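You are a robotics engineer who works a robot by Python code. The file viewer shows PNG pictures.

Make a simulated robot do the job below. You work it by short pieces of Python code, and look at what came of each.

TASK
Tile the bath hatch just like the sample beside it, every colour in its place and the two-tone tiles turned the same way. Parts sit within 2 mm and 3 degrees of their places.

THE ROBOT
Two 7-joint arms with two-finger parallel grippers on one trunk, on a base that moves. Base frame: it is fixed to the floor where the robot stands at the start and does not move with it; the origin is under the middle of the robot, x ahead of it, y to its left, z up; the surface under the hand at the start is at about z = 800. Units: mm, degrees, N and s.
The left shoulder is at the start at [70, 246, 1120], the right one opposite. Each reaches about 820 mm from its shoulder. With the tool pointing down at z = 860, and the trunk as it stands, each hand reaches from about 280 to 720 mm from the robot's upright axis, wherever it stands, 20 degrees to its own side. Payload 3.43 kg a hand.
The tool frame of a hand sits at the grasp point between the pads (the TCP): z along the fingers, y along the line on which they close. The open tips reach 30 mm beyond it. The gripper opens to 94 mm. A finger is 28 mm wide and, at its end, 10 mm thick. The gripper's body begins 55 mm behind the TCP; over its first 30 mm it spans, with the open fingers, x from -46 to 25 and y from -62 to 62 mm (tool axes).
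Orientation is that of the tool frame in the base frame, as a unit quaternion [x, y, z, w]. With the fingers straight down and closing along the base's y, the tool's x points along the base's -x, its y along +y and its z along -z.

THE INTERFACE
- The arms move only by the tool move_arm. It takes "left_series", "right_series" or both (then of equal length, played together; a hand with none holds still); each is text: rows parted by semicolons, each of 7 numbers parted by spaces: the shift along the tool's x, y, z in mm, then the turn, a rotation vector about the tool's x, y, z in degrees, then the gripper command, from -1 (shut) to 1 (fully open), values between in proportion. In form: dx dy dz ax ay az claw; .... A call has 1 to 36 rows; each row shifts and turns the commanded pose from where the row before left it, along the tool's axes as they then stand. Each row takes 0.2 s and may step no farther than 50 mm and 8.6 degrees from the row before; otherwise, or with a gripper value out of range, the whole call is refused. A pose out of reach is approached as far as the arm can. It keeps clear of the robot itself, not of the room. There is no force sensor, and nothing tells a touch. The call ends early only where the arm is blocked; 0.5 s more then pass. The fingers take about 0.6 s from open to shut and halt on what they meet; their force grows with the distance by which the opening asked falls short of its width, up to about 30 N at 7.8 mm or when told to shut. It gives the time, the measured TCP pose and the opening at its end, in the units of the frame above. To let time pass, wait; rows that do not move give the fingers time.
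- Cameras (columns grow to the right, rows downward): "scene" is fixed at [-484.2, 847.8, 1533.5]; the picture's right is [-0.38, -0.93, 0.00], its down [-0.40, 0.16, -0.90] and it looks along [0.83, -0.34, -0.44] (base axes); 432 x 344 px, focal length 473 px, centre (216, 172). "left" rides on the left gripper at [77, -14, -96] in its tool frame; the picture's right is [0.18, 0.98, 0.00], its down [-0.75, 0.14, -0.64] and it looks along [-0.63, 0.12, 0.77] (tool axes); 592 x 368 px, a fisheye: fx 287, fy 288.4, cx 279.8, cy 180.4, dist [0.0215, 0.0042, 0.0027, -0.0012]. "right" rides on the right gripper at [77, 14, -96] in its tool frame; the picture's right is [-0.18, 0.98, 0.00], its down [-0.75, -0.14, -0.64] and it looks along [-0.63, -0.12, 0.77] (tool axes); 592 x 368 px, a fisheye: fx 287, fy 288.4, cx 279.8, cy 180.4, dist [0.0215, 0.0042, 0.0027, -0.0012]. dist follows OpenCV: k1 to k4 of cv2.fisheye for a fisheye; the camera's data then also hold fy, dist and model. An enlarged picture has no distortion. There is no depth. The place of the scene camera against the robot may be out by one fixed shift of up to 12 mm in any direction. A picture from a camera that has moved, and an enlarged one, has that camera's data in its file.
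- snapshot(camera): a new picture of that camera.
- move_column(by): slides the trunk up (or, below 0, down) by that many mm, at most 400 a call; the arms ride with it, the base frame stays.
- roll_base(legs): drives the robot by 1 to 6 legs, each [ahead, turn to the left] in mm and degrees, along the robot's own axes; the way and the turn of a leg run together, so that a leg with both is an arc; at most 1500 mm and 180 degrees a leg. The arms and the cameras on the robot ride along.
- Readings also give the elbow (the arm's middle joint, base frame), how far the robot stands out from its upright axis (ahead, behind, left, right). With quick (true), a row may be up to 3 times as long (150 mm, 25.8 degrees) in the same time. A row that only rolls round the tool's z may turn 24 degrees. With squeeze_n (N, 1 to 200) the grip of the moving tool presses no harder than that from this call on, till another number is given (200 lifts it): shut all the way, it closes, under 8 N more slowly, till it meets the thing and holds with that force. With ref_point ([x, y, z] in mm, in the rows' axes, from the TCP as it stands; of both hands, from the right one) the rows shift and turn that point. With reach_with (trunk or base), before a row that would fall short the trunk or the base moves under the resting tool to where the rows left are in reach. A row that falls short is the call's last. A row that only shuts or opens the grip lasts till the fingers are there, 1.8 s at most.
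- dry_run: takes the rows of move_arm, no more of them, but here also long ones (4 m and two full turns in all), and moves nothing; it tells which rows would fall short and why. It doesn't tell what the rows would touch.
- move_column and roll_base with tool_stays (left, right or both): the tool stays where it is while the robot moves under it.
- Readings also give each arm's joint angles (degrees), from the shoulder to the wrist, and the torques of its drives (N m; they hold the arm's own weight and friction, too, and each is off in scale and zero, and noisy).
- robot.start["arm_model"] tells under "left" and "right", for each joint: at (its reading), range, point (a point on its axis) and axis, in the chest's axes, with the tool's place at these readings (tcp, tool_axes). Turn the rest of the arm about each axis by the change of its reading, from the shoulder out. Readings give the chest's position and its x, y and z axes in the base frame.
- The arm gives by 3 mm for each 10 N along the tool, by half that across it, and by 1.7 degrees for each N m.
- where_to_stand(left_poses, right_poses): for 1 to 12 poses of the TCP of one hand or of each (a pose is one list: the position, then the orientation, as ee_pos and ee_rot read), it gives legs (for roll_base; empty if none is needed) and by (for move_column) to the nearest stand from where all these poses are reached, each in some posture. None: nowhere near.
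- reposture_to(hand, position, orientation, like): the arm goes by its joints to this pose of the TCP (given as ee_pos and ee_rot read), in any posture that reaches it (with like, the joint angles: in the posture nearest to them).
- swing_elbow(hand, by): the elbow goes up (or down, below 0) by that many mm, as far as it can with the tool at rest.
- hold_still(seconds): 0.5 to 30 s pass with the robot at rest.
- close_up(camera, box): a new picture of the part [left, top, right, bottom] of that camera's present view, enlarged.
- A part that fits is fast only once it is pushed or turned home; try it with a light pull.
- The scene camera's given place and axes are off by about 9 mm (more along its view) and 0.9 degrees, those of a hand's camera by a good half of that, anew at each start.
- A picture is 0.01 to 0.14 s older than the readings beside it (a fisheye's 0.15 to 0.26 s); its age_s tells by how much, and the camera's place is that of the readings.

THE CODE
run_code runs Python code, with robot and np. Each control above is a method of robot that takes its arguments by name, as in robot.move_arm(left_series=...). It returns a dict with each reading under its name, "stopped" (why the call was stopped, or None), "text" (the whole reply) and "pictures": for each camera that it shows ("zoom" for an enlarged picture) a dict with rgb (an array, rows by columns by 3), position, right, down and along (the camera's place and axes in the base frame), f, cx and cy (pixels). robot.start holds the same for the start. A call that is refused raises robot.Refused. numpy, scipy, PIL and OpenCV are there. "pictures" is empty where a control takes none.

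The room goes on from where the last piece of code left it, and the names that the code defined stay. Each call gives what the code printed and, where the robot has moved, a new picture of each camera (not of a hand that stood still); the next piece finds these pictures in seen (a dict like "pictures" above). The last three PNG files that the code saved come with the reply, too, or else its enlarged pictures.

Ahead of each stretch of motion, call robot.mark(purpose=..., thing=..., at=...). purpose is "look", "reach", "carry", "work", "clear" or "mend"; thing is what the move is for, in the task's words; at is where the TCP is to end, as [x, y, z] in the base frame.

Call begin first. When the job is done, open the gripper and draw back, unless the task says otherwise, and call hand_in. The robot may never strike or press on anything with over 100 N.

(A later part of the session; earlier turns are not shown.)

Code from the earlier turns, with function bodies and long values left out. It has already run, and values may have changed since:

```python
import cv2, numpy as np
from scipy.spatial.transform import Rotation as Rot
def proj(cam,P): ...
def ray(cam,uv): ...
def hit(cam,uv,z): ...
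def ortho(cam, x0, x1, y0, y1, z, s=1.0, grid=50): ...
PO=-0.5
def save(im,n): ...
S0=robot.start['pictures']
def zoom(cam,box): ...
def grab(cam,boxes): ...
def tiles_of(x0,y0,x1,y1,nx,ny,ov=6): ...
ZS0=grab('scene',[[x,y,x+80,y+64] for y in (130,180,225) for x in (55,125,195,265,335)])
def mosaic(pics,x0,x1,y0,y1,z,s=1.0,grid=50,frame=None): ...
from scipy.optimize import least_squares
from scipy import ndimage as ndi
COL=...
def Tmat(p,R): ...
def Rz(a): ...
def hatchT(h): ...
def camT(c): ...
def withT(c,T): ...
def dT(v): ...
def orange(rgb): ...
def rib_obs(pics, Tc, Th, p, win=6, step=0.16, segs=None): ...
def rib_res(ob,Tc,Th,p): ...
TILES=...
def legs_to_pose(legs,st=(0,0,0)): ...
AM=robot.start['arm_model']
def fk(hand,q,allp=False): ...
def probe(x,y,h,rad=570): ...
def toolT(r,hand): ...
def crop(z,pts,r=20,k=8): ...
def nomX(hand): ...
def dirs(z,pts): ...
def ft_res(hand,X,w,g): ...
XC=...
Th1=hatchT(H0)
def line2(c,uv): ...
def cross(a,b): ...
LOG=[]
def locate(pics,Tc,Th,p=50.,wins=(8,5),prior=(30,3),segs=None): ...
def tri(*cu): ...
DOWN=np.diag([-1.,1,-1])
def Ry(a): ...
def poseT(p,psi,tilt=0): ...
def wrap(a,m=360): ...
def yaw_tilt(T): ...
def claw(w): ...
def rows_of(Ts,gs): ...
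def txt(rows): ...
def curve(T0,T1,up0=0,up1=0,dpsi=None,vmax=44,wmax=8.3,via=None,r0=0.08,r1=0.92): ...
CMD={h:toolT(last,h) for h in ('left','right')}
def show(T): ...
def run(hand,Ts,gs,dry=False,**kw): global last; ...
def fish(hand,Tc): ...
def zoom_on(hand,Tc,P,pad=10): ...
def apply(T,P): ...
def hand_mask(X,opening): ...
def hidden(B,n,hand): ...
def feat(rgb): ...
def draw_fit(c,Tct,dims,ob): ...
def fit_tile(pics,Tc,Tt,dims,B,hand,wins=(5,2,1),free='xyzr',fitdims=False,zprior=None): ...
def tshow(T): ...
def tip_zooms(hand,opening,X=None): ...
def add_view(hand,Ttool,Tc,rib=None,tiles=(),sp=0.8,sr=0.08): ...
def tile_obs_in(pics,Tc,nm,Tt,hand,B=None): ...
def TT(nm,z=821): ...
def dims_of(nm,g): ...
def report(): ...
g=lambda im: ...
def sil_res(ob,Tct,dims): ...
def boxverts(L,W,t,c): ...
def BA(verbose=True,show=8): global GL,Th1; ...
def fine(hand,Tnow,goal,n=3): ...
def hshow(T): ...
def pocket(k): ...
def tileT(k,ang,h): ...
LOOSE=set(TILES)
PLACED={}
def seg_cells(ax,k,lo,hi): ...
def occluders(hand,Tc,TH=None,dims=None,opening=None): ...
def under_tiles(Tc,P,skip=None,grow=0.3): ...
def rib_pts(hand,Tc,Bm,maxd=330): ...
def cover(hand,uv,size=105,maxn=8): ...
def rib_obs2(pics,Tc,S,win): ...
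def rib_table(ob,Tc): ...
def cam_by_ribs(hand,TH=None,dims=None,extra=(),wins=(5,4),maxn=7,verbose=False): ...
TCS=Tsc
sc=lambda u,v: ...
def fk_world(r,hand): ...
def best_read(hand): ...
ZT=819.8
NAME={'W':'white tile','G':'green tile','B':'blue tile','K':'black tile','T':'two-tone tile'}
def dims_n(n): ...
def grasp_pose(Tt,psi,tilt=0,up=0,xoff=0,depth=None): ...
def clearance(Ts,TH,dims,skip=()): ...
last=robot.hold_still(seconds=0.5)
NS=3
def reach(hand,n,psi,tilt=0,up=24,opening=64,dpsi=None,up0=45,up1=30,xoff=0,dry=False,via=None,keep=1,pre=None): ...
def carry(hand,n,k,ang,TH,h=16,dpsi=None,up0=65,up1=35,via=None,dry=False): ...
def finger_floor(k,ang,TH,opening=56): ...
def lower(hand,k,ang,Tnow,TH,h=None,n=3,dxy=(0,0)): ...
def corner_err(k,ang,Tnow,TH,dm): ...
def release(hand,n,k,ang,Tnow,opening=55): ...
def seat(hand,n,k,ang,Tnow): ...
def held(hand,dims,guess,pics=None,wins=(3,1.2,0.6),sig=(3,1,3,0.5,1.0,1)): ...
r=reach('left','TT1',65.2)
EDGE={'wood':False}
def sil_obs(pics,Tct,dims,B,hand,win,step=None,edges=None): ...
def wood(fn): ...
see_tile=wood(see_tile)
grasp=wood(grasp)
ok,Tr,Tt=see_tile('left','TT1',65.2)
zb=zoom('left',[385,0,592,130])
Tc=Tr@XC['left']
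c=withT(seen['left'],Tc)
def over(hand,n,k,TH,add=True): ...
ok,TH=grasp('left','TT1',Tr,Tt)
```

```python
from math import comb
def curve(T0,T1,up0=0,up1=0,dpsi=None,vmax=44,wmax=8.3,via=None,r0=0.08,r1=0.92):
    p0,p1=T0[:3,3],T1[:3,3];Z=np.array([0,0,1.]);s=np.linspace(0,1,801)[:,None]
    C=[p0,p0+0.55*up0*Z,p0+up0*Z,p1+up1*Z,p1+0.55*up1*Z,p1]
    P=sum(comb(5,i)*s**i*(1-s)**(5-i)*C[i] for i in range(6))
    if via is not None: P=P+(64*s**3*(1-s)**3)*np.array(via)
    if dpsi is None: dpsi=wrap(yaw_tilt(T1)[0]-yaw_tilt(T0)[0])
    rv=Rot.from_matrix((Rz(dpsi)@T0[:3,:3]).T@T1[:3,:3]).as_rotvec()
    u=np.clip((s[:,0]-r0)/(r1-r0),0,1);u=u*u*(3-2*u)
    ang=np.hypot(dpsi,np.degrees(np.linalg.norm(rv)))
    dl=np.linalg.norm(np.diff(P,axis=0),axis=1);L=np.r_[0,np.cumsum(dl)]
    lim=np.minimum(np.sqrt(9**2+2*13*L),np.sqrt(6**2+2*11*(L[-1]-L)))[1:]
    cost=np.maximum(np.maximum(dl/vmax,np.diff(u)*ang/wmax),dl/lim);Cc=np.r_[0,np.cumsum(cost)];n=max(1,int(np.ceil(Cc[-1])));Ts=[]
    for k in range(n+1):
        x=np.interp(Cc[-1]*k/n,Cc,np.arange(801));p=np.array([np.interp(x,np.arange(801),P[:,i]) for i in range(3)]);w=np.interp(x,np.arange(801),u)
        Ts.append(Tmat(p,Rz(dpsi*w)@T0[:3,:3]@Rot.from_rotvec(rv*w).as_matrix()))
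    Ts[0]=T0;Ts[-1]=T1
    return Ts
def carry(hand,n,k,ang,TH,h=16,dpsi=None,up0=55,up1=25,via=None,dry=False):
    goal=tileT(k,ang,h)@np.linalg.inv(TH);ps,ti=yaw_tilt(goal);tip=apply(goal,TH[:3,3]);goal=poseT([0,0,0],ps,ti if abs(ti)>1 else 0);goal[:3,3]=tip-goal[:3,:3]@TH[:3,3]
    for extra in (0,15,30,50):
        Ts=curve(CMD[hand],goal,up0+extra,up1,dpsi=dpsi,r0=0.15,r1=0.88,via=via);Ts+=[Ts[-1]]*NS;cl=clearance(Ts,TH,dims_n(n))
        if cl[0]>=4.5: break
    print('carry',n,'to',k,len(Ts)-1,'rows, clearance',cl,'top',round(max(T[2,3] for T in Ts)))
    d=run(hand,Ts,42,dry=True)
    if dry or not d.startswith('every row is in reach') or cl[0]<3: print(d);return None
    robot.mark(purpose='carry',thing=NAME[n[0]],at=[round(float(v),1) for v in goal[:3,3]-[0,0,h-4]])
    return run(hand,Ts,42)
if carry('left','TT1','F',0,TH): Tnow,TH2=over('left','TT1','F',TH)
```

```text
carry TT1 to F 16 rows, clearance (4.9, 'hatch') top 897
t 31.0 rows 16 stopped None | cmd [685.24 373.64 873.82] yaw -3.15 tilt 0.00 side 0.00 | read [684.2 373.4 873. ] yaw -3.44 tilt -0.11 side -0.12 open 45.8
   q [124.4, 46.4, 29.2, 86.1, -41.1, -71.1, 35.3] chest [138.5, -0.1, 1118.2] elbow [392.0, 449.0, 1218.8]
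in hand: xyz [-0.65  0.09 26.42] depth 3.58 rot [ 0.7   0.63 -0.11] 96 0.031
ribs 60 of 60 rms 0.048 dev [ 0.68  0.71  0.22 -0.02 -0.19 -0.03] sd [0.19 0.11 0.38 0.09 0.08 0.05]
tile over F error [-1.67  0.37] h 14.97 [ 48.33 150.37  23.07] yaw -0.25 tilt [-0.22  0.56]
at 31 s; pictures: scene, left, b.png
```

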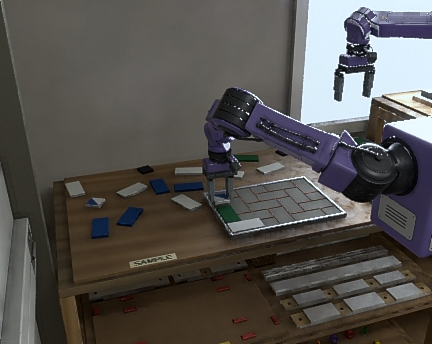

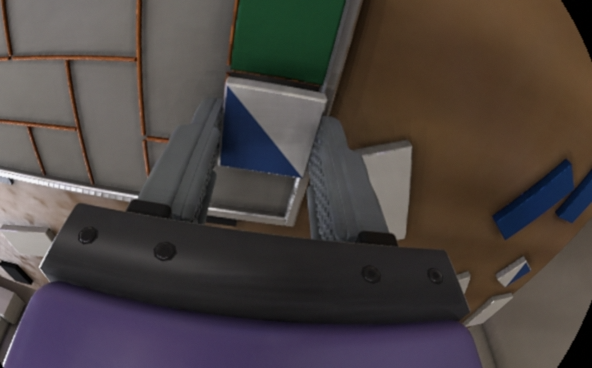

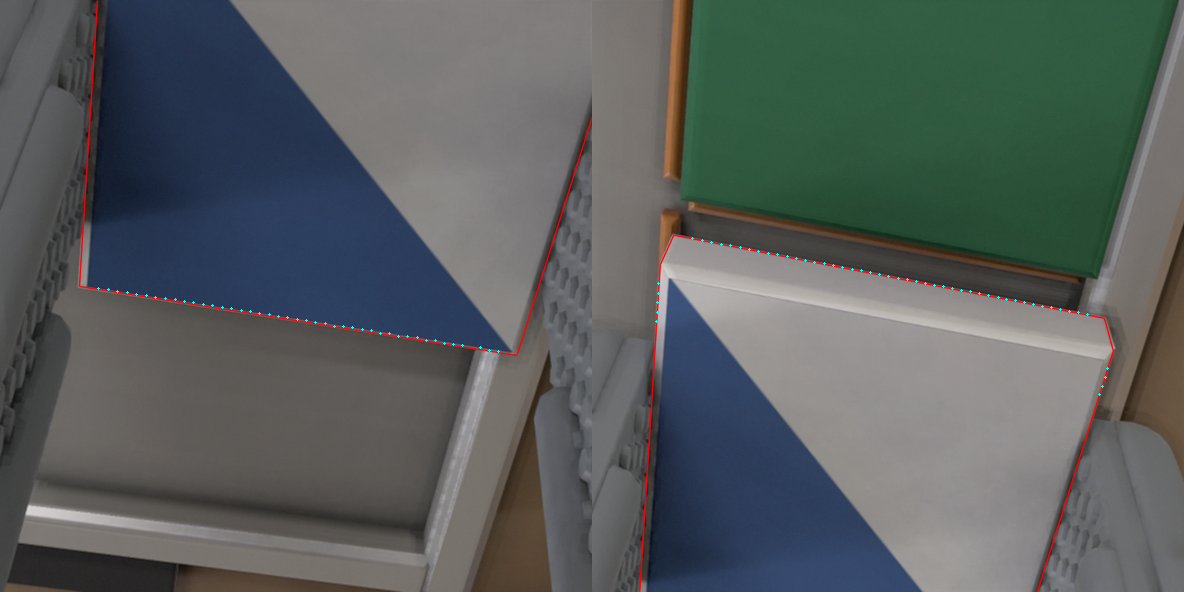

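```python
def finish(hand,n,k,ang,Tnow,TH,tol=0.85):
    dm=dims_n(n);r=lower(hand,k,ang,Tnow,TH)
    if r['stopped']: CMD[hand]=best_read(hand);return None
    for it in range(2):
        Tnow,TH=over(hand,n,k,TH);e=corner_err(k,ang,Tnow,TH,dm);h=(np.linalg.inv(Th1)@Tnow@TH)[2,3]-8.1;print('corner error',round(e,2))
        STATE.update(Tnow=Tnow,TH=TH)
        if e<=tol and h<finger_floor(k,ang,TH)+2.5: return release(hand,n,k,ang,Tnow)
        if it==0 and e<2.5:
            r=lower(hand,k,ang,Tnow,TH,n=1)
            if r['stopped']: CMD[hand]=best_read(hand);return None
        else: return None
STATE={}
M=finish('left','TT1','F',0,Tnow,TH2)
```

```text
lower to h 3.22
t 32.5 rows 6 stopped None | cmd [686.87 373.21 862.06] yaw -2.90 tilt 0.00 side 0.00 | read [687.7 372.8 862.1] yaw -2.86 tilt -0.11 side -0.23 open 45.8
   q [122.5, 45.6, 29.3, 85.0, -41.2, -69.5, 34.9] chest [138.5, -0.1, 1118.2] elbow [399.8, 443.9, 1209.3]
in hand: xyz [-1.05 -0.12 27.59] depth 2.41 rot [ 0.78 -1.05 -0.12] 95 0.057
ribs 55 of 55 rms 0.052 dev [ 1.75  0.33  0.21 -0.1  -0.21  0.45] sd [0.2  0.13 0.41 0.1  0.12 0.06]
tile over F error [ 1.2  -0.67] h 2.79 [ 51.2  149.33  10.89] yaw -0.15 tilt [1.15 0.64]
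corner error 1.45
lower to h 2.18
t 33.4 rows 4 stopped None | cmd [686.27 374.21 861.47] yaw -2.75 tilt -1.15 side -0.64 | read [686.4 373.  860.3] yaw -2.85 tilt -1.35 side -0.84 open 45.8
   q [121.8, 45.4, 29.7, 83.7, -39.3, -71.1, 34.2] chest [138.5, -0.1, 1118.2] elbow [401.8, 440.7, 1210.8]
in hand: xyz [-0.67  0.07 26.61] depth 3.39 rot [ 0.95  0.11 -0.08] 95 0.054
ribs 55 of 55 rms 0.044 dev [ 1.11  1.5  -0.63 -0.05 -0.15 -0.02] sd [0.18 0.13 0.38 0.09 0.11 0.05]
tile over F error [-0.08  0.33] h 1.81 [ 49.92 150.33   9.91] yaw 0.33 tilt [-0.16 -0.01]
corner error 0.47
t 34.4 rows 3 stopped None | cmd [686.27 374.21 861.47] yaw -2.75 tilt -1.15 side -0.64 | read [686.6 373.2 860. ] yaw -2.85 tilt -1.35 side -0.84 open 54.9
   q [121.7, 45.4, 29.7, 83.6, -39.2, -71.1, 34.1] chest [138.5, -0.1, 1118.2] elbow [401.8, 440.7, 1210.8]
SEAT F error [-1.57  0.53] h 3.08 [ 48.43 150.53  11.18] yaw 0.02 tilt [0.48 0.36] 175 0.187
at 34 s; pictures: scene, left, b.png, c.png
```

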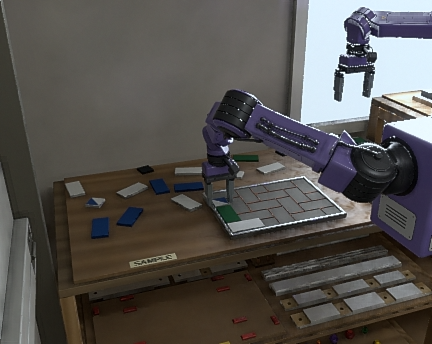

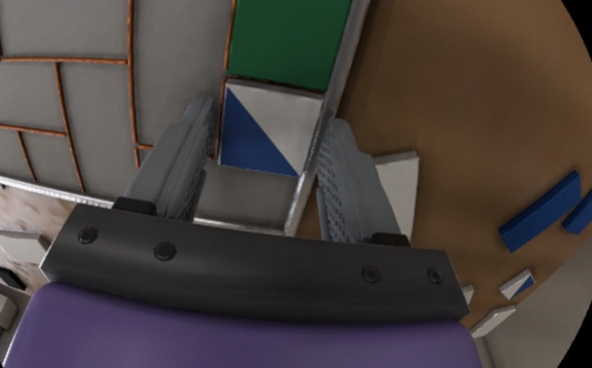

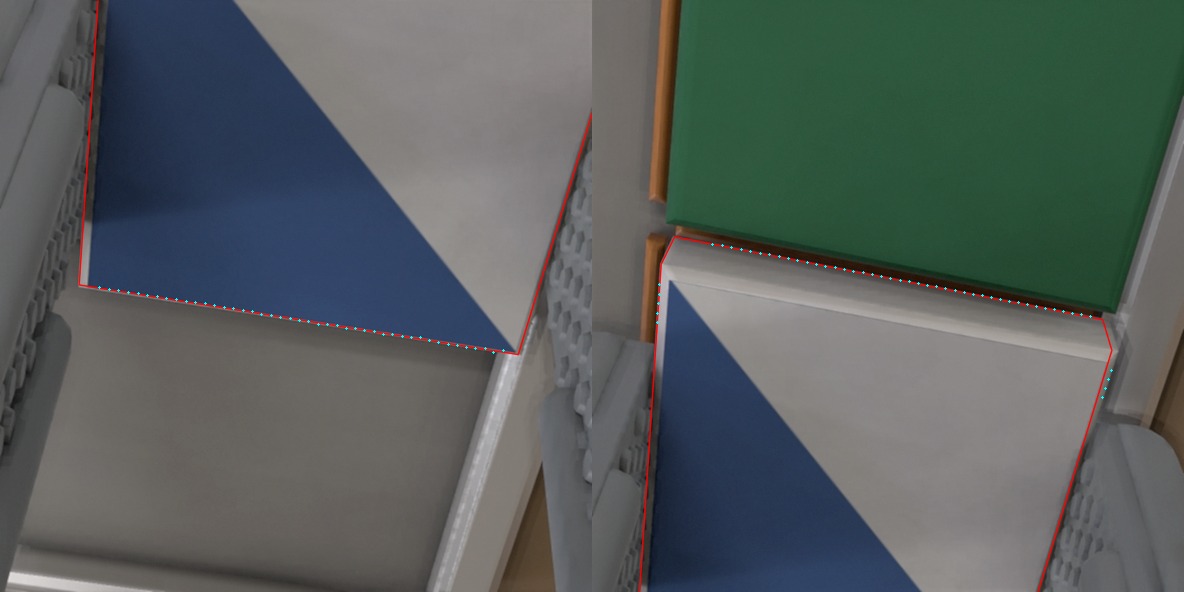

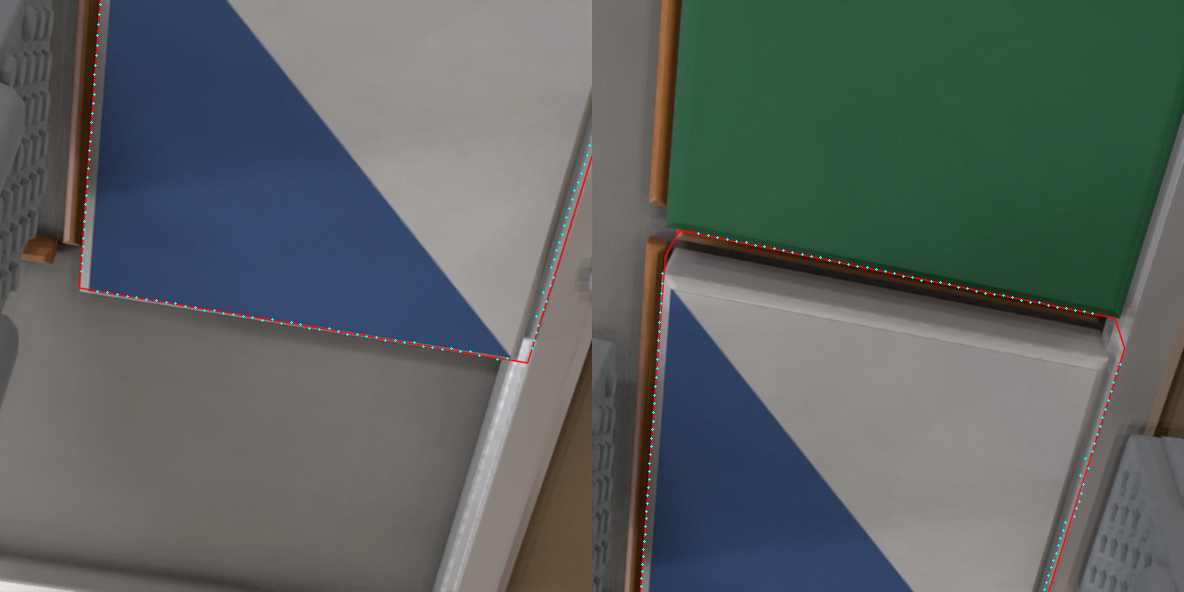

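```python
def half(k):
    uv,hor=pocket(k);return (23.5,23.5) if COL[k] in('black','two') else ((23.5,48.5) if hor else (48.5,23.5))
def top_view(pics,Tc,u0,u1,v0,v1,s,keys,z=8.1):
    im=g(mosaic([withT(c,Tc) for c in pics],u0,u1,v0,v1,z,s,grid=0,frame=Th1)).copy()
    for k in keys:
        uv,_=pocket(k);hu,hv=half(k)
        for a in (1,-1):
            for b in (1,-1):
                cu,cv_=uv[0]+a*(hu-1.1),uv[1]+b*(hv-1.1);pt=lambda u,v:(int(round(((v1-v)*s-.5)*16)),int(round(((u1-u)*s-.5)*16)))
                cv2.polylines(im,[np.array([pt(cu-a*6,cv_),pt(cu,cv_),pt(cu,cv_-b*6)],np.int32)],False,(255,0,0),1,cv2.LINE_AA,4)
    return im
def seat(hand,n,k,ang,Tnow):
    dm=dims_n(n);PLACED[k]=dict(src=n);G=np.linalg.inv(Tnow)@tileT(k,ang,0);V=boxverts(*dm);X=XC[hand]
    tp=[zoom_on(hand,X,apply(G,V[V[:,0]>0]),16),zoom_on(hand,X,apply(G,V[V[:,0]<0]),16),zoom_on(hand,X,apply(G,V),22)]
    Tn,ob,Z=cam_by_ribs(hand,None,None,tp,maxn=5)
    uv,_=pocket(k);hu,hv=half(k);s=8 if max(hu,hv)>30 else 11
    im=top_view(tp+Z,Tn@X,uv[0]-hu-9,uv[0]+hu+9,uv[1]-hv-9,uv[1]+hv+9,s,[k])
    save(im if im.shape[0]<=im.shape[1] else np.ascontiguousarray(np.rot90(im)),'c.png');return True
seat('left','TT1','F',0,STATE['Tnow'])
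def over(hand,n,k,TH,add=True,refit=True):
    dm=dims_n(n);TH2,obt,res,tp=held(hand,dm,TH,wins=(0.6,0.45),sig=(1,0.3,1,0.2,0.6,0.2));print(hshow(TH2),len(obt),res.std().round(3))
    D=np.linalg.inv(TH)@TH2
    if np.linalg.norm(D[:3,3])>0.7: print('   NOTE: in-hand fit differs',D[:3,3].round(2))
    TH2=TH
    Tnow,ob,Z=cam_by_ribs(hand,TH2,dm,tp)
    M=np.linalg.inv(Th1)@Tnow@TH2;print('tile over',k,'error',(M[:2,3]-pocket(k)[0]).round(2),'h',(M[2,3]-8.1).round(2),tshow(M))
    if add and len(ob)>10: add_view(hand,best_read(hand),Tnow@XC[hand],ob,sp=0.7)
    CT=np.linalg.inv(XC[hand])@TH2;save(np.hstack([draw_fit(tp[0],CT,dm,obt[:0]),draw_fit(tp[1],CT,dm,obt[:0])]),'b.png')
    return Tnow,TH2
def lower(hand,k,ang,Tnow,TH,h=None,n=3,dxy=(0,0)):
    h=finger_floor(k,ang,TH) if h is None else h
    goal=tileT(k,ang,h);goal[:3,3]+=Th1[:3,:2]@np.array(dxy,float);goal=goal@np.linalg.inv(TH)
    M=Tnow@TH
    if np.degrees(np.linalg.norm(M[2,:2]))<1.5:
        dps=wrap(yaw_tilt(goal)[0]-yaw_tilt(Tnow)[0]);c=apply(goal,TH[:3,3]);goal[:3,:3]=Rz(dps)@Tnow[:3,:3];goal[:3,3]=c-goal[:3,:3]@TH[:3,3]
    Ts=fine(hand,Tnow,goal,n);Ts+=[Ts[-1]]*NS;print('lower to h',round(h,2))
    return run(hand,Ts,42)
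```

```text
ribs 54 of 54 rms 0.053 dev [ 1.17  1.52 -1.1  -0.09 -0.1  -0.02] sd [0.19 0.13 0.41 0.1  0.1  0.05]
at 34 s; pictures: c.png
```

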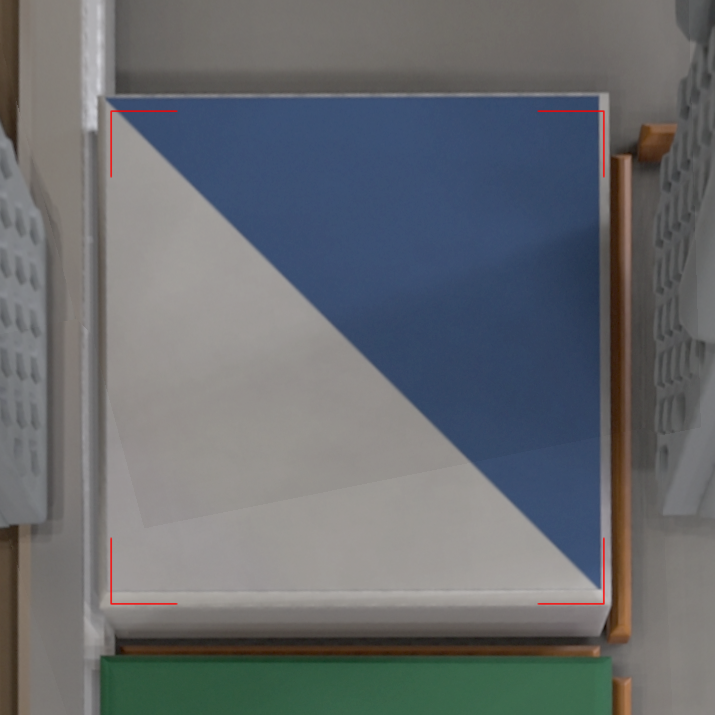

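```python
def scene_view(keys,u0,u1,v0,v1,s=5,z=8.1):
    c=withT(S0['scene'],TCS);uv=proj(c,apply(Th1,np.array([[u,v,z] for u in (u0,u1) for v in (v0,v1)])));lo=uv.min(0)-3;hi=uv.max(0)+3
    xs=np.arange(lo[0],max(hi[0]-60,lo[0])+60,60);ys=np.arange(lo[1],max(hi[1]-48,lo[1])+48,48)
    Z=grab('scene',[[min(x,360),min(y,286),min(x,360)+72,min(y,286)+57] for x in xs for y in ys])
    return top_view(Z,TCS,u0,u1,v0,v1,s,keys,z),Z
im,Z=scene_view(['F','J','Q'],-135,100,60,190,3.5)
save(im,'a.png');zz=zoom('scene',[196,178,268,235]);save(g(cv2.resize(zz['rgb'][40:240,40:290],None,fx=4,fy=4,interpolation=cv2.INTER_CUBIC)),'b.png')
```

```text
at 34 s; pictures: a.png, b.png
```

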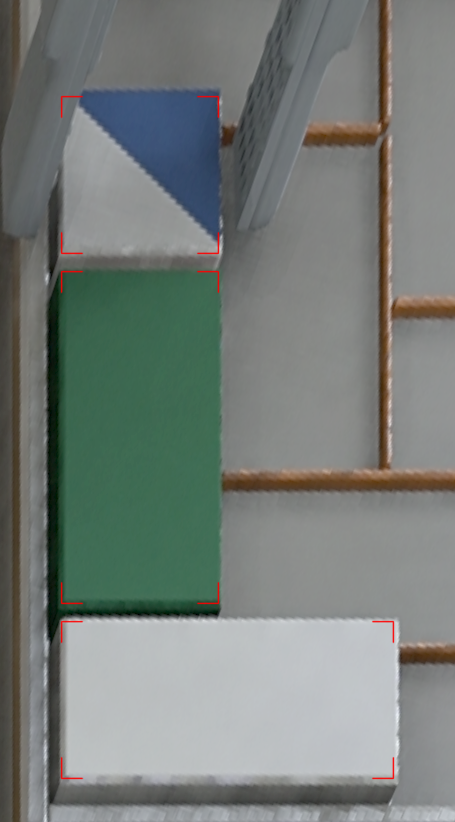

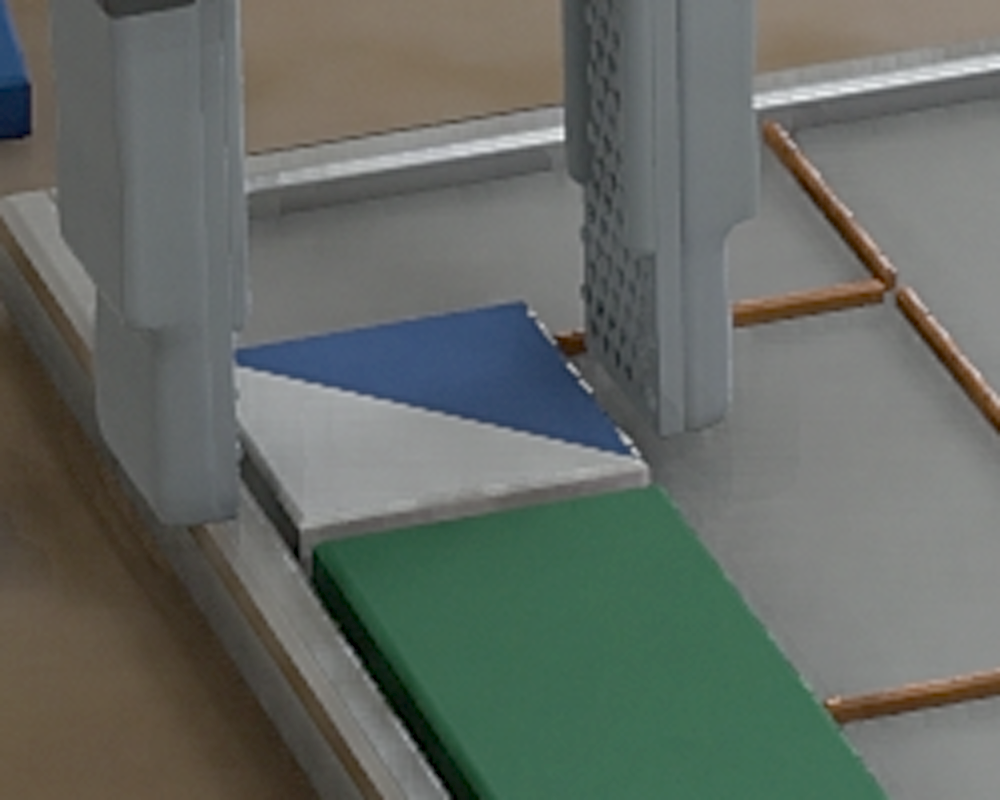

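```python
def cycle(hand,n,psi,k,ang,tilt=0,xoff=0,depth=None,dp1=None,dp2=None,do_reach=True,**kw):
    if do_reach and not reach(hand,n,psi,tilt,dpsi=dp1,xoff=xoff,**kw): return False
    ok,Tr,Tt=see_tile(hand,n,psi);STATE.update(Tr=Tr,Tt=Tt)
    if not ok: print('STOP: tile not as expected');return False
    ok,TH=grasp(hand,n,Tr,Tt,tilt,xoff,depth);STATE.update(TH=TH)
    if not ok or 30-TH[2,3]<2.2: print('STOP: grip not as expected');return False
    r=carry(hand,n,k,ang,TH,dpsi=dp2)
    if not r or r['stopped']: print('STOP: carry');return False
    Tnow,TH=over(hand,n,k,TH);STATE.update(Tnow=Tnow,TH=TH);return True
def land(hand,n,k,ang): return finish(hand,n,k,ang,STATE['Tnow'],STATE['TH'])
cycle('left','W2',21.2,'G',0)
```

```text
reach W2 9 rows, clearance (13.9, 'hatch')
t 36.3 rows 9 stopped None | cmd [745.7 463.3 870.2] yaw 21.20 tilt 0.00 side 0.00 | read [747.2 463.5 871.7] yaw 20.85 tilt -0.15 side -0.20 open 63.6
   q [109.8, 39.5, 31.2, 52.8, -24.3, -79.2, 39.1] chest [138.5, -0.1, 1118.2] elbow [434.2, 419.3, 1174.9]
tile W2 [749.03 462.69 819.82] yaw 21.14 tilt [0. 0.] moved [ 3.3 -0.6  0. ] edges [46, 21, 21, 46] rms 0.059
t 38.2 rows 7 stopped None | cmd [747.33 462.65 845.51] yaw 21.45 tilt 0.20 side 0.15 | read [749.  462.7 845.4] yaw 21.56 tilt 0.04 side 0.23 open 46.1
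   q [106.7, 38.4, 30.9, 51.6, -24.7, -75.9, 38.4] chest [138.4, -0.2, 1118.2] elbow [439.1, 415.1, 1160.4]
in hand: xyz [-0.91  0.12 26.89] depth 3.11 rot [-0.37 -0.13 -0.06] 90 0.021
carry W2 to G 11 rows, clearance (5.9, 'hatch') top 892
t 40.5 rows 11 stopped None | cmd [657.15 325.15 874.4 ] yaw -3.23 tilt 0.00 side 0.00 | read [656.9 325.9 874.3] yaw -3.21 tilt 0.23 side 0.12 open 46.1
   q [129.1, 44.5, 26.8, 96.8, -44.4, -66.9, 43.7] chest [137.7, -0.2, 1118.8] elbow [392.1, 439.5, 1238.7]
in hand: xyz [-0.86  0.12 26.94] depth 3.06 rot [-0.39 -0.22 -0.06] 90 0.038
ribs 97 of 97 rms 0.058 dev [ 1.48  0.95 -0.67 -0.05 -0.   -0.08] sd [0.09 0.11 0.2  0.05 0.05 0.03]
tile over G error [-1.67  1.77] h 16.57 [ 23.33 101.77  24.67] yaw 0.10 tilt [ 0.36 -0.21]
at 41 s; pictures: scene, left, a.png, b.png
```

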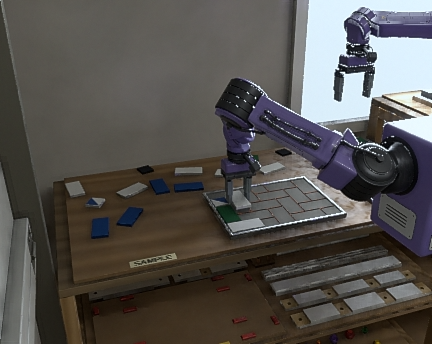

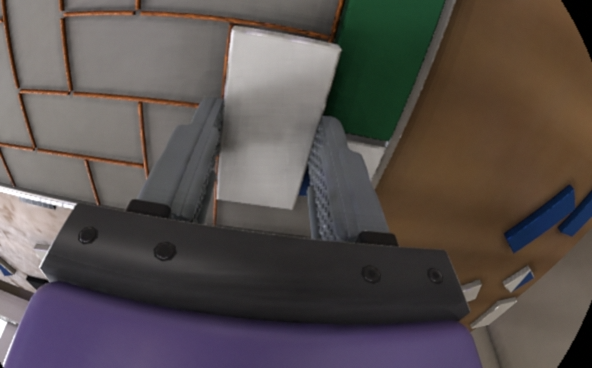

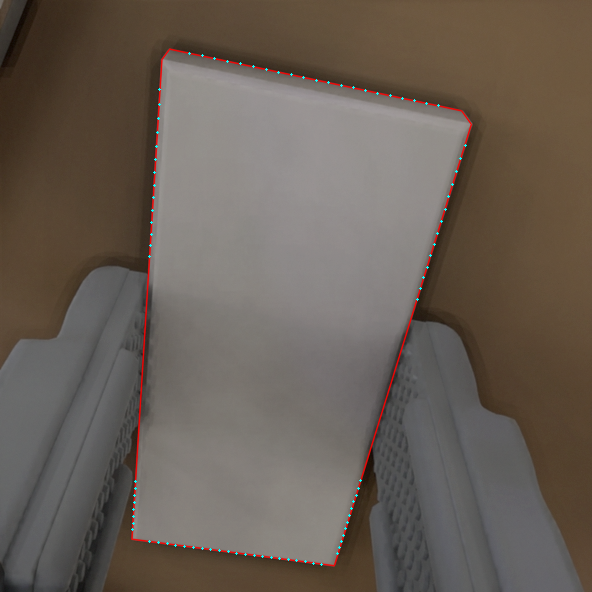

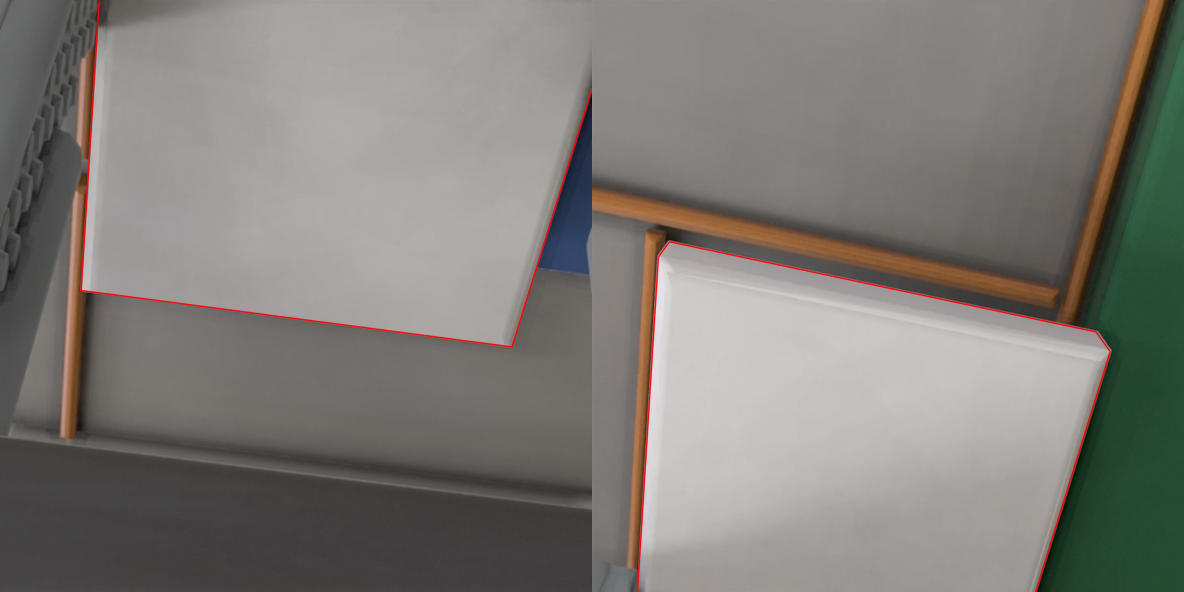

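```python
def lower(hand,k,ang,Tnow,TH,h=None,n=3,dxy=(0,0),gain=0.85):
    h=finger_floor(k,ang,TH) if h is None else h
    M=Tnow@TH;goal=tileT(k,ang,h);goal[:3,3]+=Th1[:3,:2]@np.array(dxy,float);goal[:2,3]=M[:2,3]+gain*(goal[:2,3]-M[:2,3]);goal=goal@np.linalg.inv(TH)
    if np.degrees(np.linalg.norm(M[2,:2]))<1.5:
        dps=wrap(yaw_tilt(goal)[0]-yaw_tilt(Tnow)[0])*0.7;c=apply(goal,TH[:3,3]);goal[:3,:3]=Rz(dps)@Tnow[:3,:3];goal[:3,3]=c-goal[:3,:3]@TH[:3,3]
    Ts=fine(hand,Tnow,goal,n);Ts+=[Ts[-1]]*NS;print('lower to h',round(h,2))
    return run(hand,Ts,42)
land('left','W2','G',0)
```

```text
lower to h 4.87
t 41.8 rows 6 stopped None | cmd [658.43 323.53 862.7 ] yaw -3.30 tilt 0.00 side -0.00 | read [658.4 325.3 862.9] yaw -3.21 tilt 0.23 side 0.12 open 46.1
   q [127.2, 43.6, 26.9, 96.1, -45.1, -65.2, 43.5] chest [137.7, -0.2, 1118.8] elbow [397.7, 438.0, 1229.1]
in hand: xyz [-0.87  0.13 26.98] depth 3.02 rot [-0.4  -0.25 -0.06] 90 0.044
ribs 75 of 75 rms 0.059 dev [ 1.1  -0.8  -0.84 -0.11 -0.08 -0.08] sd [0.1  0.11 0.2  0.06 0.07 0.04]
tile over G error [ 0.28 -0.47] h 5.34 [25.28 99.53 13.44] yaw 0.10 tilt [ 0.44 -0.14]
corner error 0.58
t 42.8 rows 3 stopped None | cmd [658.43 323.53 862.7 ] yaw -3.30 tilt 0.00 side -0.00 | read [658.5 325.2 863.2] yaw -3.32 tilt -0.11 side -0.23 open 55.1
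   q [127.1, 43.8, 27.1, 95.8, -44.5, -65.4, 43.0] chest [137.5, -0.4, 1118.8] elbow [397.3, 438.8, 1232.5]
ribs 72 of 72 rms 0.062 dev [ 1.12 -0.77 -0.78 -0.04 -0.26 -0.19] sd [0.11 0.12 0.2  0.06 0.07 0.05]
at 43 s; pictures: scene, left, b.png, c.png
```

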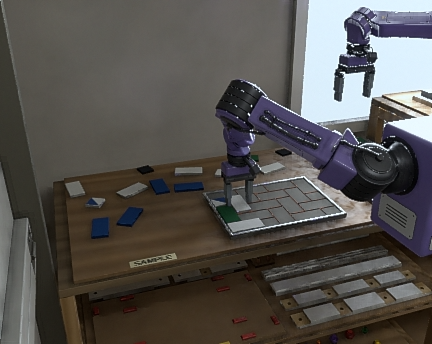

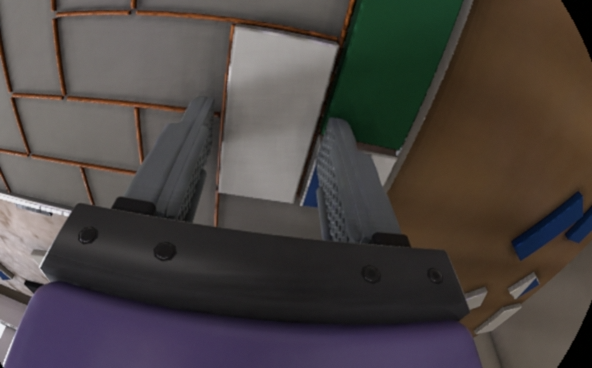

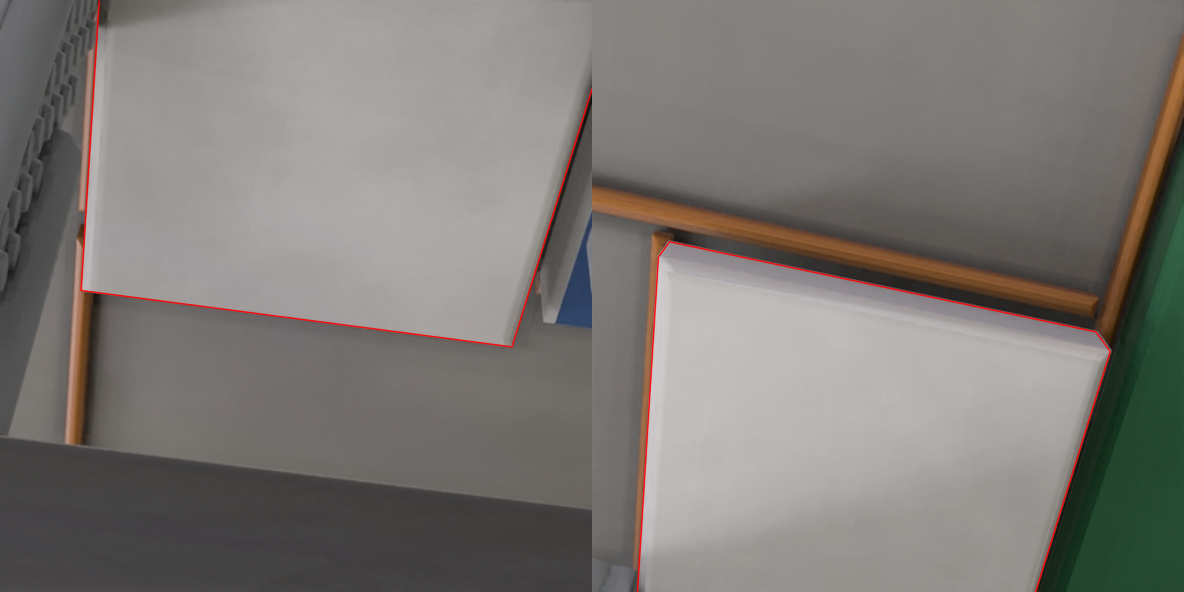

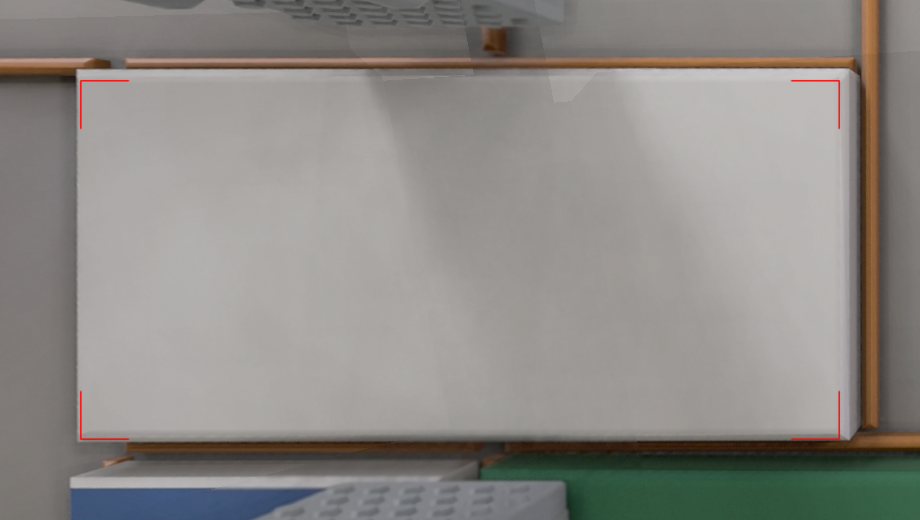

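```python
def ik(hand,Tw,C,q0,wq=0.02):
    T=np.linalg.inv(C)@Tw;rg=np.array(AM[hand]['range']);q0=np.clip(q0,rg[:,0]+3,rg[:,1]-3)
    def f(q):
        E=fk(hand,q);return np.r_[E[:3,3]-T[:3,3],Rot.from_matrix(E[:3,:3].T@T[:3,:3]).as_rotvec(degrees=True)*5,(q-q0)*wq]
    r=least_squares(f,q0,bounds=(rg[:,0]+2,rg[:,1]-2));return r.x,np.linalg.norm(r.fun[:6])
def chestT(x,y,h,z=1120): return Tmat([x,y,z],Rz(h))
CR=chestT(137.6,0,60,1060)
plan=[('W8',-38,0),('G3',-6,9),('TT2',27.5,0),('K2',3,0),('G2',67,13),('W7',100,0),('W6',55,0)]
for br,q0 in (('normal',[110,60,20,60,-20,-80,0]),('flipped',[110,60,20,60,110,90,120])):
    for n,ps,ti in plan:
        T=grasp_pose(TT(n,ZT),ps,ti);q,e=ik('right',T,CR,np.array(q0,float));w=apply(T,[0,0,-190])-apply(CR,[70,-246.4,0])
        print(br,n,q.round(),round(e,1),'dist',np.linalg.norm(w).round())
    for k,ang in (('E',0),('K',90),('H',90),('M',90),('C',90),('D',90),('B',0),('P',90),('I',0)):
        T=tileT(k,ang,4)@np.linalg.inv(Tmat([0,0,26],DOWN));q,e=ik('right',T,CR,np.array(q0,float));print(br,k,q.round(),round(e,1))
```

```text
normal W8 [152.  60. -53.  53.  16. -74.  49.] 0.0 dist 584.0
normal G3 [164.  68. -84.  46.  36. -69. -10.] 0.0 dist 599.0
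normal TT2 [157.  60. -37.  61.  -6. -73.   2.] 0.0 dist 569.0
normal K2 [133.  65.   1.  46. -18. -85.  41.] 0.0 dist 597.0
normal G2 [113.  58.  28.  41. -20. -76. -18.] 0.0 dist 605.0
normal W7 [139.  82.  31.  82. -53. -97. -14.] 0.0 dist 510.0
normal W6 [114.  41.  24.  49. -17. -83.  16.] 0.0 dist 593.0
normal E [164.  15. -34. 126.   4. -37.  41.] 0.0
normal K [144.  48.  22. 113. -45. -70.  29.] 0.0
normal H [156.  58.  10. 114. -47. -74.  23.] 0.0
normal M [ 115.  110.   66.  140.  -55. -119.   45.] 0.0
normal C [145.  57.  18. 101. -44. -77.  16.] 0.0
normal D [ 134.   90.   44.  113.  -56. -108.   30.] 0.0
normal B [143.  18.  -4.  96.  -2. -54.  75.] 0.0
normal P [ 129.  100.   51.  142.  -54. -117.   56.] 11.2
normal I [163.  10. -22. 130.   5. -36.  52.] 0.0
flipped W8 [ 89.  72. -16.   4. 162. 109. 170.] 34.4 dist 584.0
flipped G3 [168.  74. -79.  34. 162.  77. 136.] 16.9 dist 599.0
flipped TT2 [159.  61. -37.  61. 129.  74. 142.] 0.0 dist 569.0
flipped K2 [133.  62.  -5.  46. 122.  83. 170.] 0.0 dist 597.0
flipped G2 [113.  59.  30.  41. 116.  76. 119.] 0.0 dist 605.0
flipped W7 [154.  66.  -0.  82.  95.  80. 109.] 0.0 dist 510.0
flipped W6 [114.  42.  27.  49. 112.  84. 149.] 0.0 dist 593.0
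flipped E [168.  22. -44. 116. 162.  58. 170.] 103.5
flipped K [133.  60.  38. 113.  80.  84. 170.] 0.0
flipped H [147.  70.  24. 114.  76.  88. 160.] 0.0
flipped M [112. 110.  69. 140.  46. 117. 146.] 0.0
flipped C [142.  61.  23. 101.  87.  82. 152.] 0.0
flipped D [134.  90.  44. 113.  55. 108. 142.] 0.0
flipped B [119.   9. -23.  53. 162. 107. 170.] 144.8
flipped P [129. 100.  51. 142.  47. 117. 158.] 11.2
flipped I [167.  19. -37. 117. 162.  63. 170.] 141.3
at 43 s; pictures: none, as the robot has not moved
```

```python
goal=poseT([590,335,1000],-3.3)
Ts=curve(CMD['left'],goal,50,0)
robot.mark(purpose='clear',thing='white tile',at=[590,335,1000])
run('left',Ts,[55]+[64]*(len(Ts)-2))
robot.mark(purpose='reach',thing='green tile',at=[984,140,845])
r=robot.roll_base(legs=[[0,60]]);last=r;LOG.append({k:v for k,v in r.items() if k!='pictures'});print(r['text'])
```

```text
t 44.7 rows 7 stopped None | cmd [ 590.  335. 1000.] yaw -3.30 tilt 0.00 side 0.00 | read [ 591.3  335.8 1000.1] yaw -3.32 tilt 0.01 side -0.23 open 64.0
   q [158.4, 54.4, 19.3, 111.8, -35.3, -86.6, 52.0] chest [137.5, -0.2, 1118.9] elbow [298.2, 477.2, 1274.6]
clock: 47.9
left_ee_pos: [61.0, 558.9, 1001.0]
left_ee_rot: [-0.487, 0.873, -0.003, 0.001]
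left_opening: 64.0
left_joint angles: [158.5, 54.2, 19.2, 111.8, -35.1, -86.7, 52.0]
left_joint torques: [6.27, -5.28, 7.97, -3.32, -0.01, -0.16, 0.16]
left_elbow: [-208.8, 366.2, 1276.8]
right_ee_pos: [436.2, 432.4, 1144.5]
right_ee_rot: [-0.51, 0.86, 0.0, 0.0]
right_opening: 94.1
right_joint angles: [138.1, 11.8, 55.4, 73.2, 106.5, 106.9, -168.5]
right_joint torques: [14.58, 2.9, 6.93, -4.72, -0.32, 0.03, 0.05]
right_elbow: [515.6, 106.1, 1322.8]
trunk travel left (down, up): [-700.0, 140.0]
robot x, y, heading: [135.7, -0.6, 61.8]
stands out: [577.0, 272.0, 555.0, 361.0]
chest position: [137.8, -0.2, 1118.9]
chest axes: [[0.4773, 0.8787, -0.0003], [-0.8787, 0.4773, 0.0002], [0.0003, 0.0001, 1.0]]
at 48 s; pictures: scene, right, left
```

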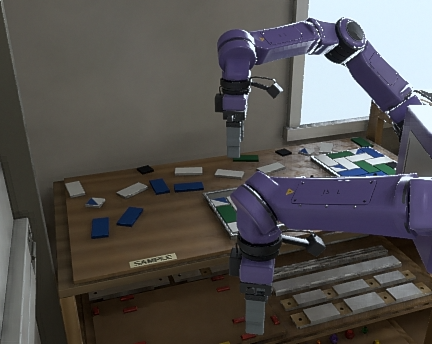

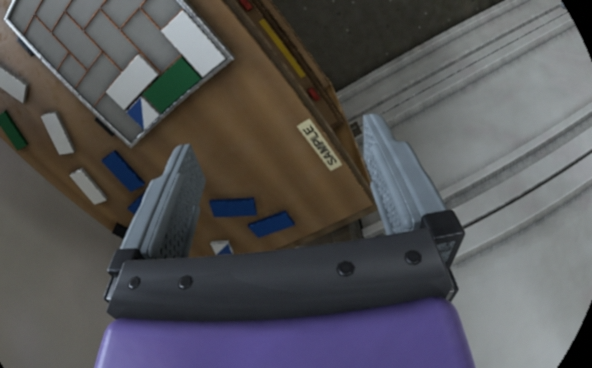

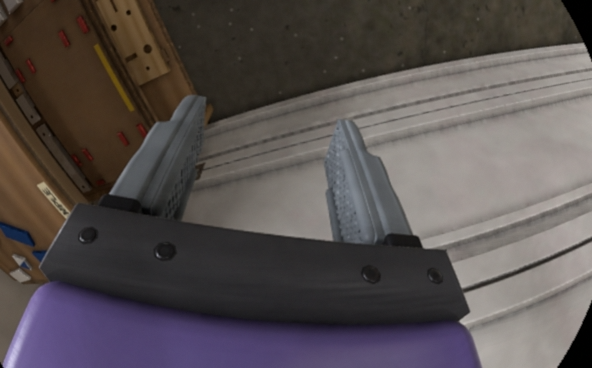

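```python
BA(show=0 or 3)
TCS,_,_=locate(ZS0,TCS,Th1,wins=(7,6))
ZS2=grab('scene',[[x,y,x+80,y+64] for (x,y) in ((190,125),(250,120),(310,115),(130,135),(55,160),(120,165),(70,195))])
def refresh(names,Z,Tc):
    for n in names:
        T0=TT(n,ZT-0.6)
        try:
            T,d,ob,res=fit_tile(Z,Tc,T0,dims_n(n),None,'scene',wins=(6,3,2),zprior=5)
            print(n,np.round(TILES[n],1),'->',tshow(T),len(ob),np.median(abs(res)).round(2))
            if np.median(abs(res))<0.5 and len(ob)>60 and np.linalg.norm(T[:2,3]-T0[:2,3])<7:
                a=np.degrees(np.arctan2(T[1,0],T[0,0]));TILES[n]=(round(float(T[0,3]),1),round(float(T[1,3]),1),round(float(a-45 if n[0]=='T' else a),1))
        except Exception as e: print(n,'failed',e)
refresh(sorted(LOOSE),ZS2,TCS)
save(mosaic([withT(c,TCS) for c in ZS2],600,1080,-420,820,819.5,1.05),'a.png')
CR=Tmat(last['chest position'],np.array(last['chest axes']).T)
Tg=poseT([880,140,955],67,6);qg,e=ik('right',Tg,CR,np.array([120,50,20,60,-20,-80,-15.]));print(qg.round(),e)
q0=np.array(last['right_joint angles'])
for s in np.linspace(0,1,9):
    T=CR@fk('right',q0+(qg-q0)*s);print(round(s,2),T[:3,3].round(),'tip',apply(T,[0,0,30]).round(),'cam',apply(T,[90,15,-100]).round())
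```

```text
chi2 123.9 it 2 XL [ 6.09  3.92  5.04  0.33 -0.18 -0.06] [0.15 0.16 0.55 0.04 0.05 0.05] XR [  0.14  -4.05 -10.66   0.23   0.25  -0.28] [0.32 0.34 0.59 0.12 0.1  0.07]
H [627.85 226.22 823.96  -3.3 ] [0.34 0.25 0.55 0.06] {'ztop': (819.91, 0.58), 'dl': (0.56, 0.16), 'w': (13.74, 0.07), 'p': (50.0, 0.02)}
   left [-0.    0.    0.62 -0.    0.07 -0.  ]
   left [ 0.62  0.43 -0.45 -0.    0.02 -0.07]
   left [ 0.07 -0.35 -0.92  0.01 -0.04 -0.04]
B1 [700.3 733.9 -10.2] -> [745.16 731.33 794.51] yaw -10.55 tilt [0. 0.] 133 0.1
B2 [728.8 642.3 -33.9] -> [746.72 640.25 811.88] yaw -34.22 tilt [0. 0.] 133 0.13
B3 [884.8 511.7  -2. ] -> [891.94 508.89 819.19] yaw -1.26 tilt [0. 0.] 133 0.12
B4 [845.2 421.2  77.7] -> [855.67 417.59 816.04] yaw 77.57 tilt [0. 0.] 130 0.07
G2 [986.6 149.4  67. ] -> [993.32 143.86 819.2 ] yaw 66.35 tilt [0. 0.] 107 0.12
G3 [ 946.7 -349.7   -6. ] -> [ 951.93 -356.67  819.2 ] yaw -5.95 tilt [0. 0.] 115 0.14
K1 [1032.2  523.5   12. ] -> [1040.13  520.37  819.18] yaw 12.29 tilt [0. 0.] 173 0.16
K2 [980.9 -12.6   3. ] -> [997.64 -21.55 813.99] yaw 7.74 tilt [0. 0.] 170 0.1
TT2 [953.1 -96.1  72.5] -> [954.88 -98.71 819.2 ] yaw 117.02 tilt [0. 0.] 120 0.2
TT3 [853.3 726.6 102. ] -> [891.8  722.86 803.11] yaw 148.45 tilt [0. 0.] 170 0.1
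W3 [891.  601.7 -63. ] -> [928.32 593.66 804.05] yaw -62.56 tilt [0. 0.] 131 0.13
W4 [974.2 775.9   3.8] -> [1008.56  772.68  806.18] yaw 4.28 tilt [0. 0.] 99 0.07
W5 [962.1 382.7  70.7] -> [980.76 375.33 813.15] yaw 70.43 tilt [0. 0.] 133 0.16
W6 [884.7 258.1  54.8] -> [909.91 246.37 808.53] yaw 54.63 tilt [0. 0.] 131 0.17
W7 [867.7 104.1 -80. ] -> [829.46 123.3  841.86] yaw -79.45 tilt [0. 0.] 102 0.11
W8 [ 956.6 -186.3  -38. ] -> [ 958.2  -190.29  819.2 ] yaw -36.89 tilt [0. 0.] 113 0.69
[157.  53. -10.  80. -24. -71.  -3.] 0.014265905970836707
0.0 [ 437.  433. 1144.] tip [ 437.  433. 1114.] cam [ 381.  361. 1244.]
0.12 [ 582.  482. 1166.] tip [ 594.  492. 1140.] cam [ 480.  403. 1206.]
0.25 [ 700.  500. 1217.] tip [ 719.  517. 1201.] cam [ 588.  427. 1197.]
0.38 [ 775.  498. 1261.] tip [ 795.  519. 1254.] cam [ 677.  426. 1200.]
0.5 [ 813.  482. 1267.] tip [ 830.  507. 1263.] cam [ 738.  400. 1190.]
0.62 [ 834.  450. 1221.] tip [ 845.  477. 1214.] cam [ 778.  346. 1155.]
0.75 [ 851.  387. 1134.] tip [ 858.  412. 1119.] cam [ 804.  263. 1107.]
0.88 [ 868.  281. 1034.] tip [ 871.  298. 1010.] cam [ 821.  159. 1066.]
1.0 [880. 140. 955.] tip [881. 143. 925.] cam [ 827.   54. 1045.]
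at 48 s; pictures: a.png
```

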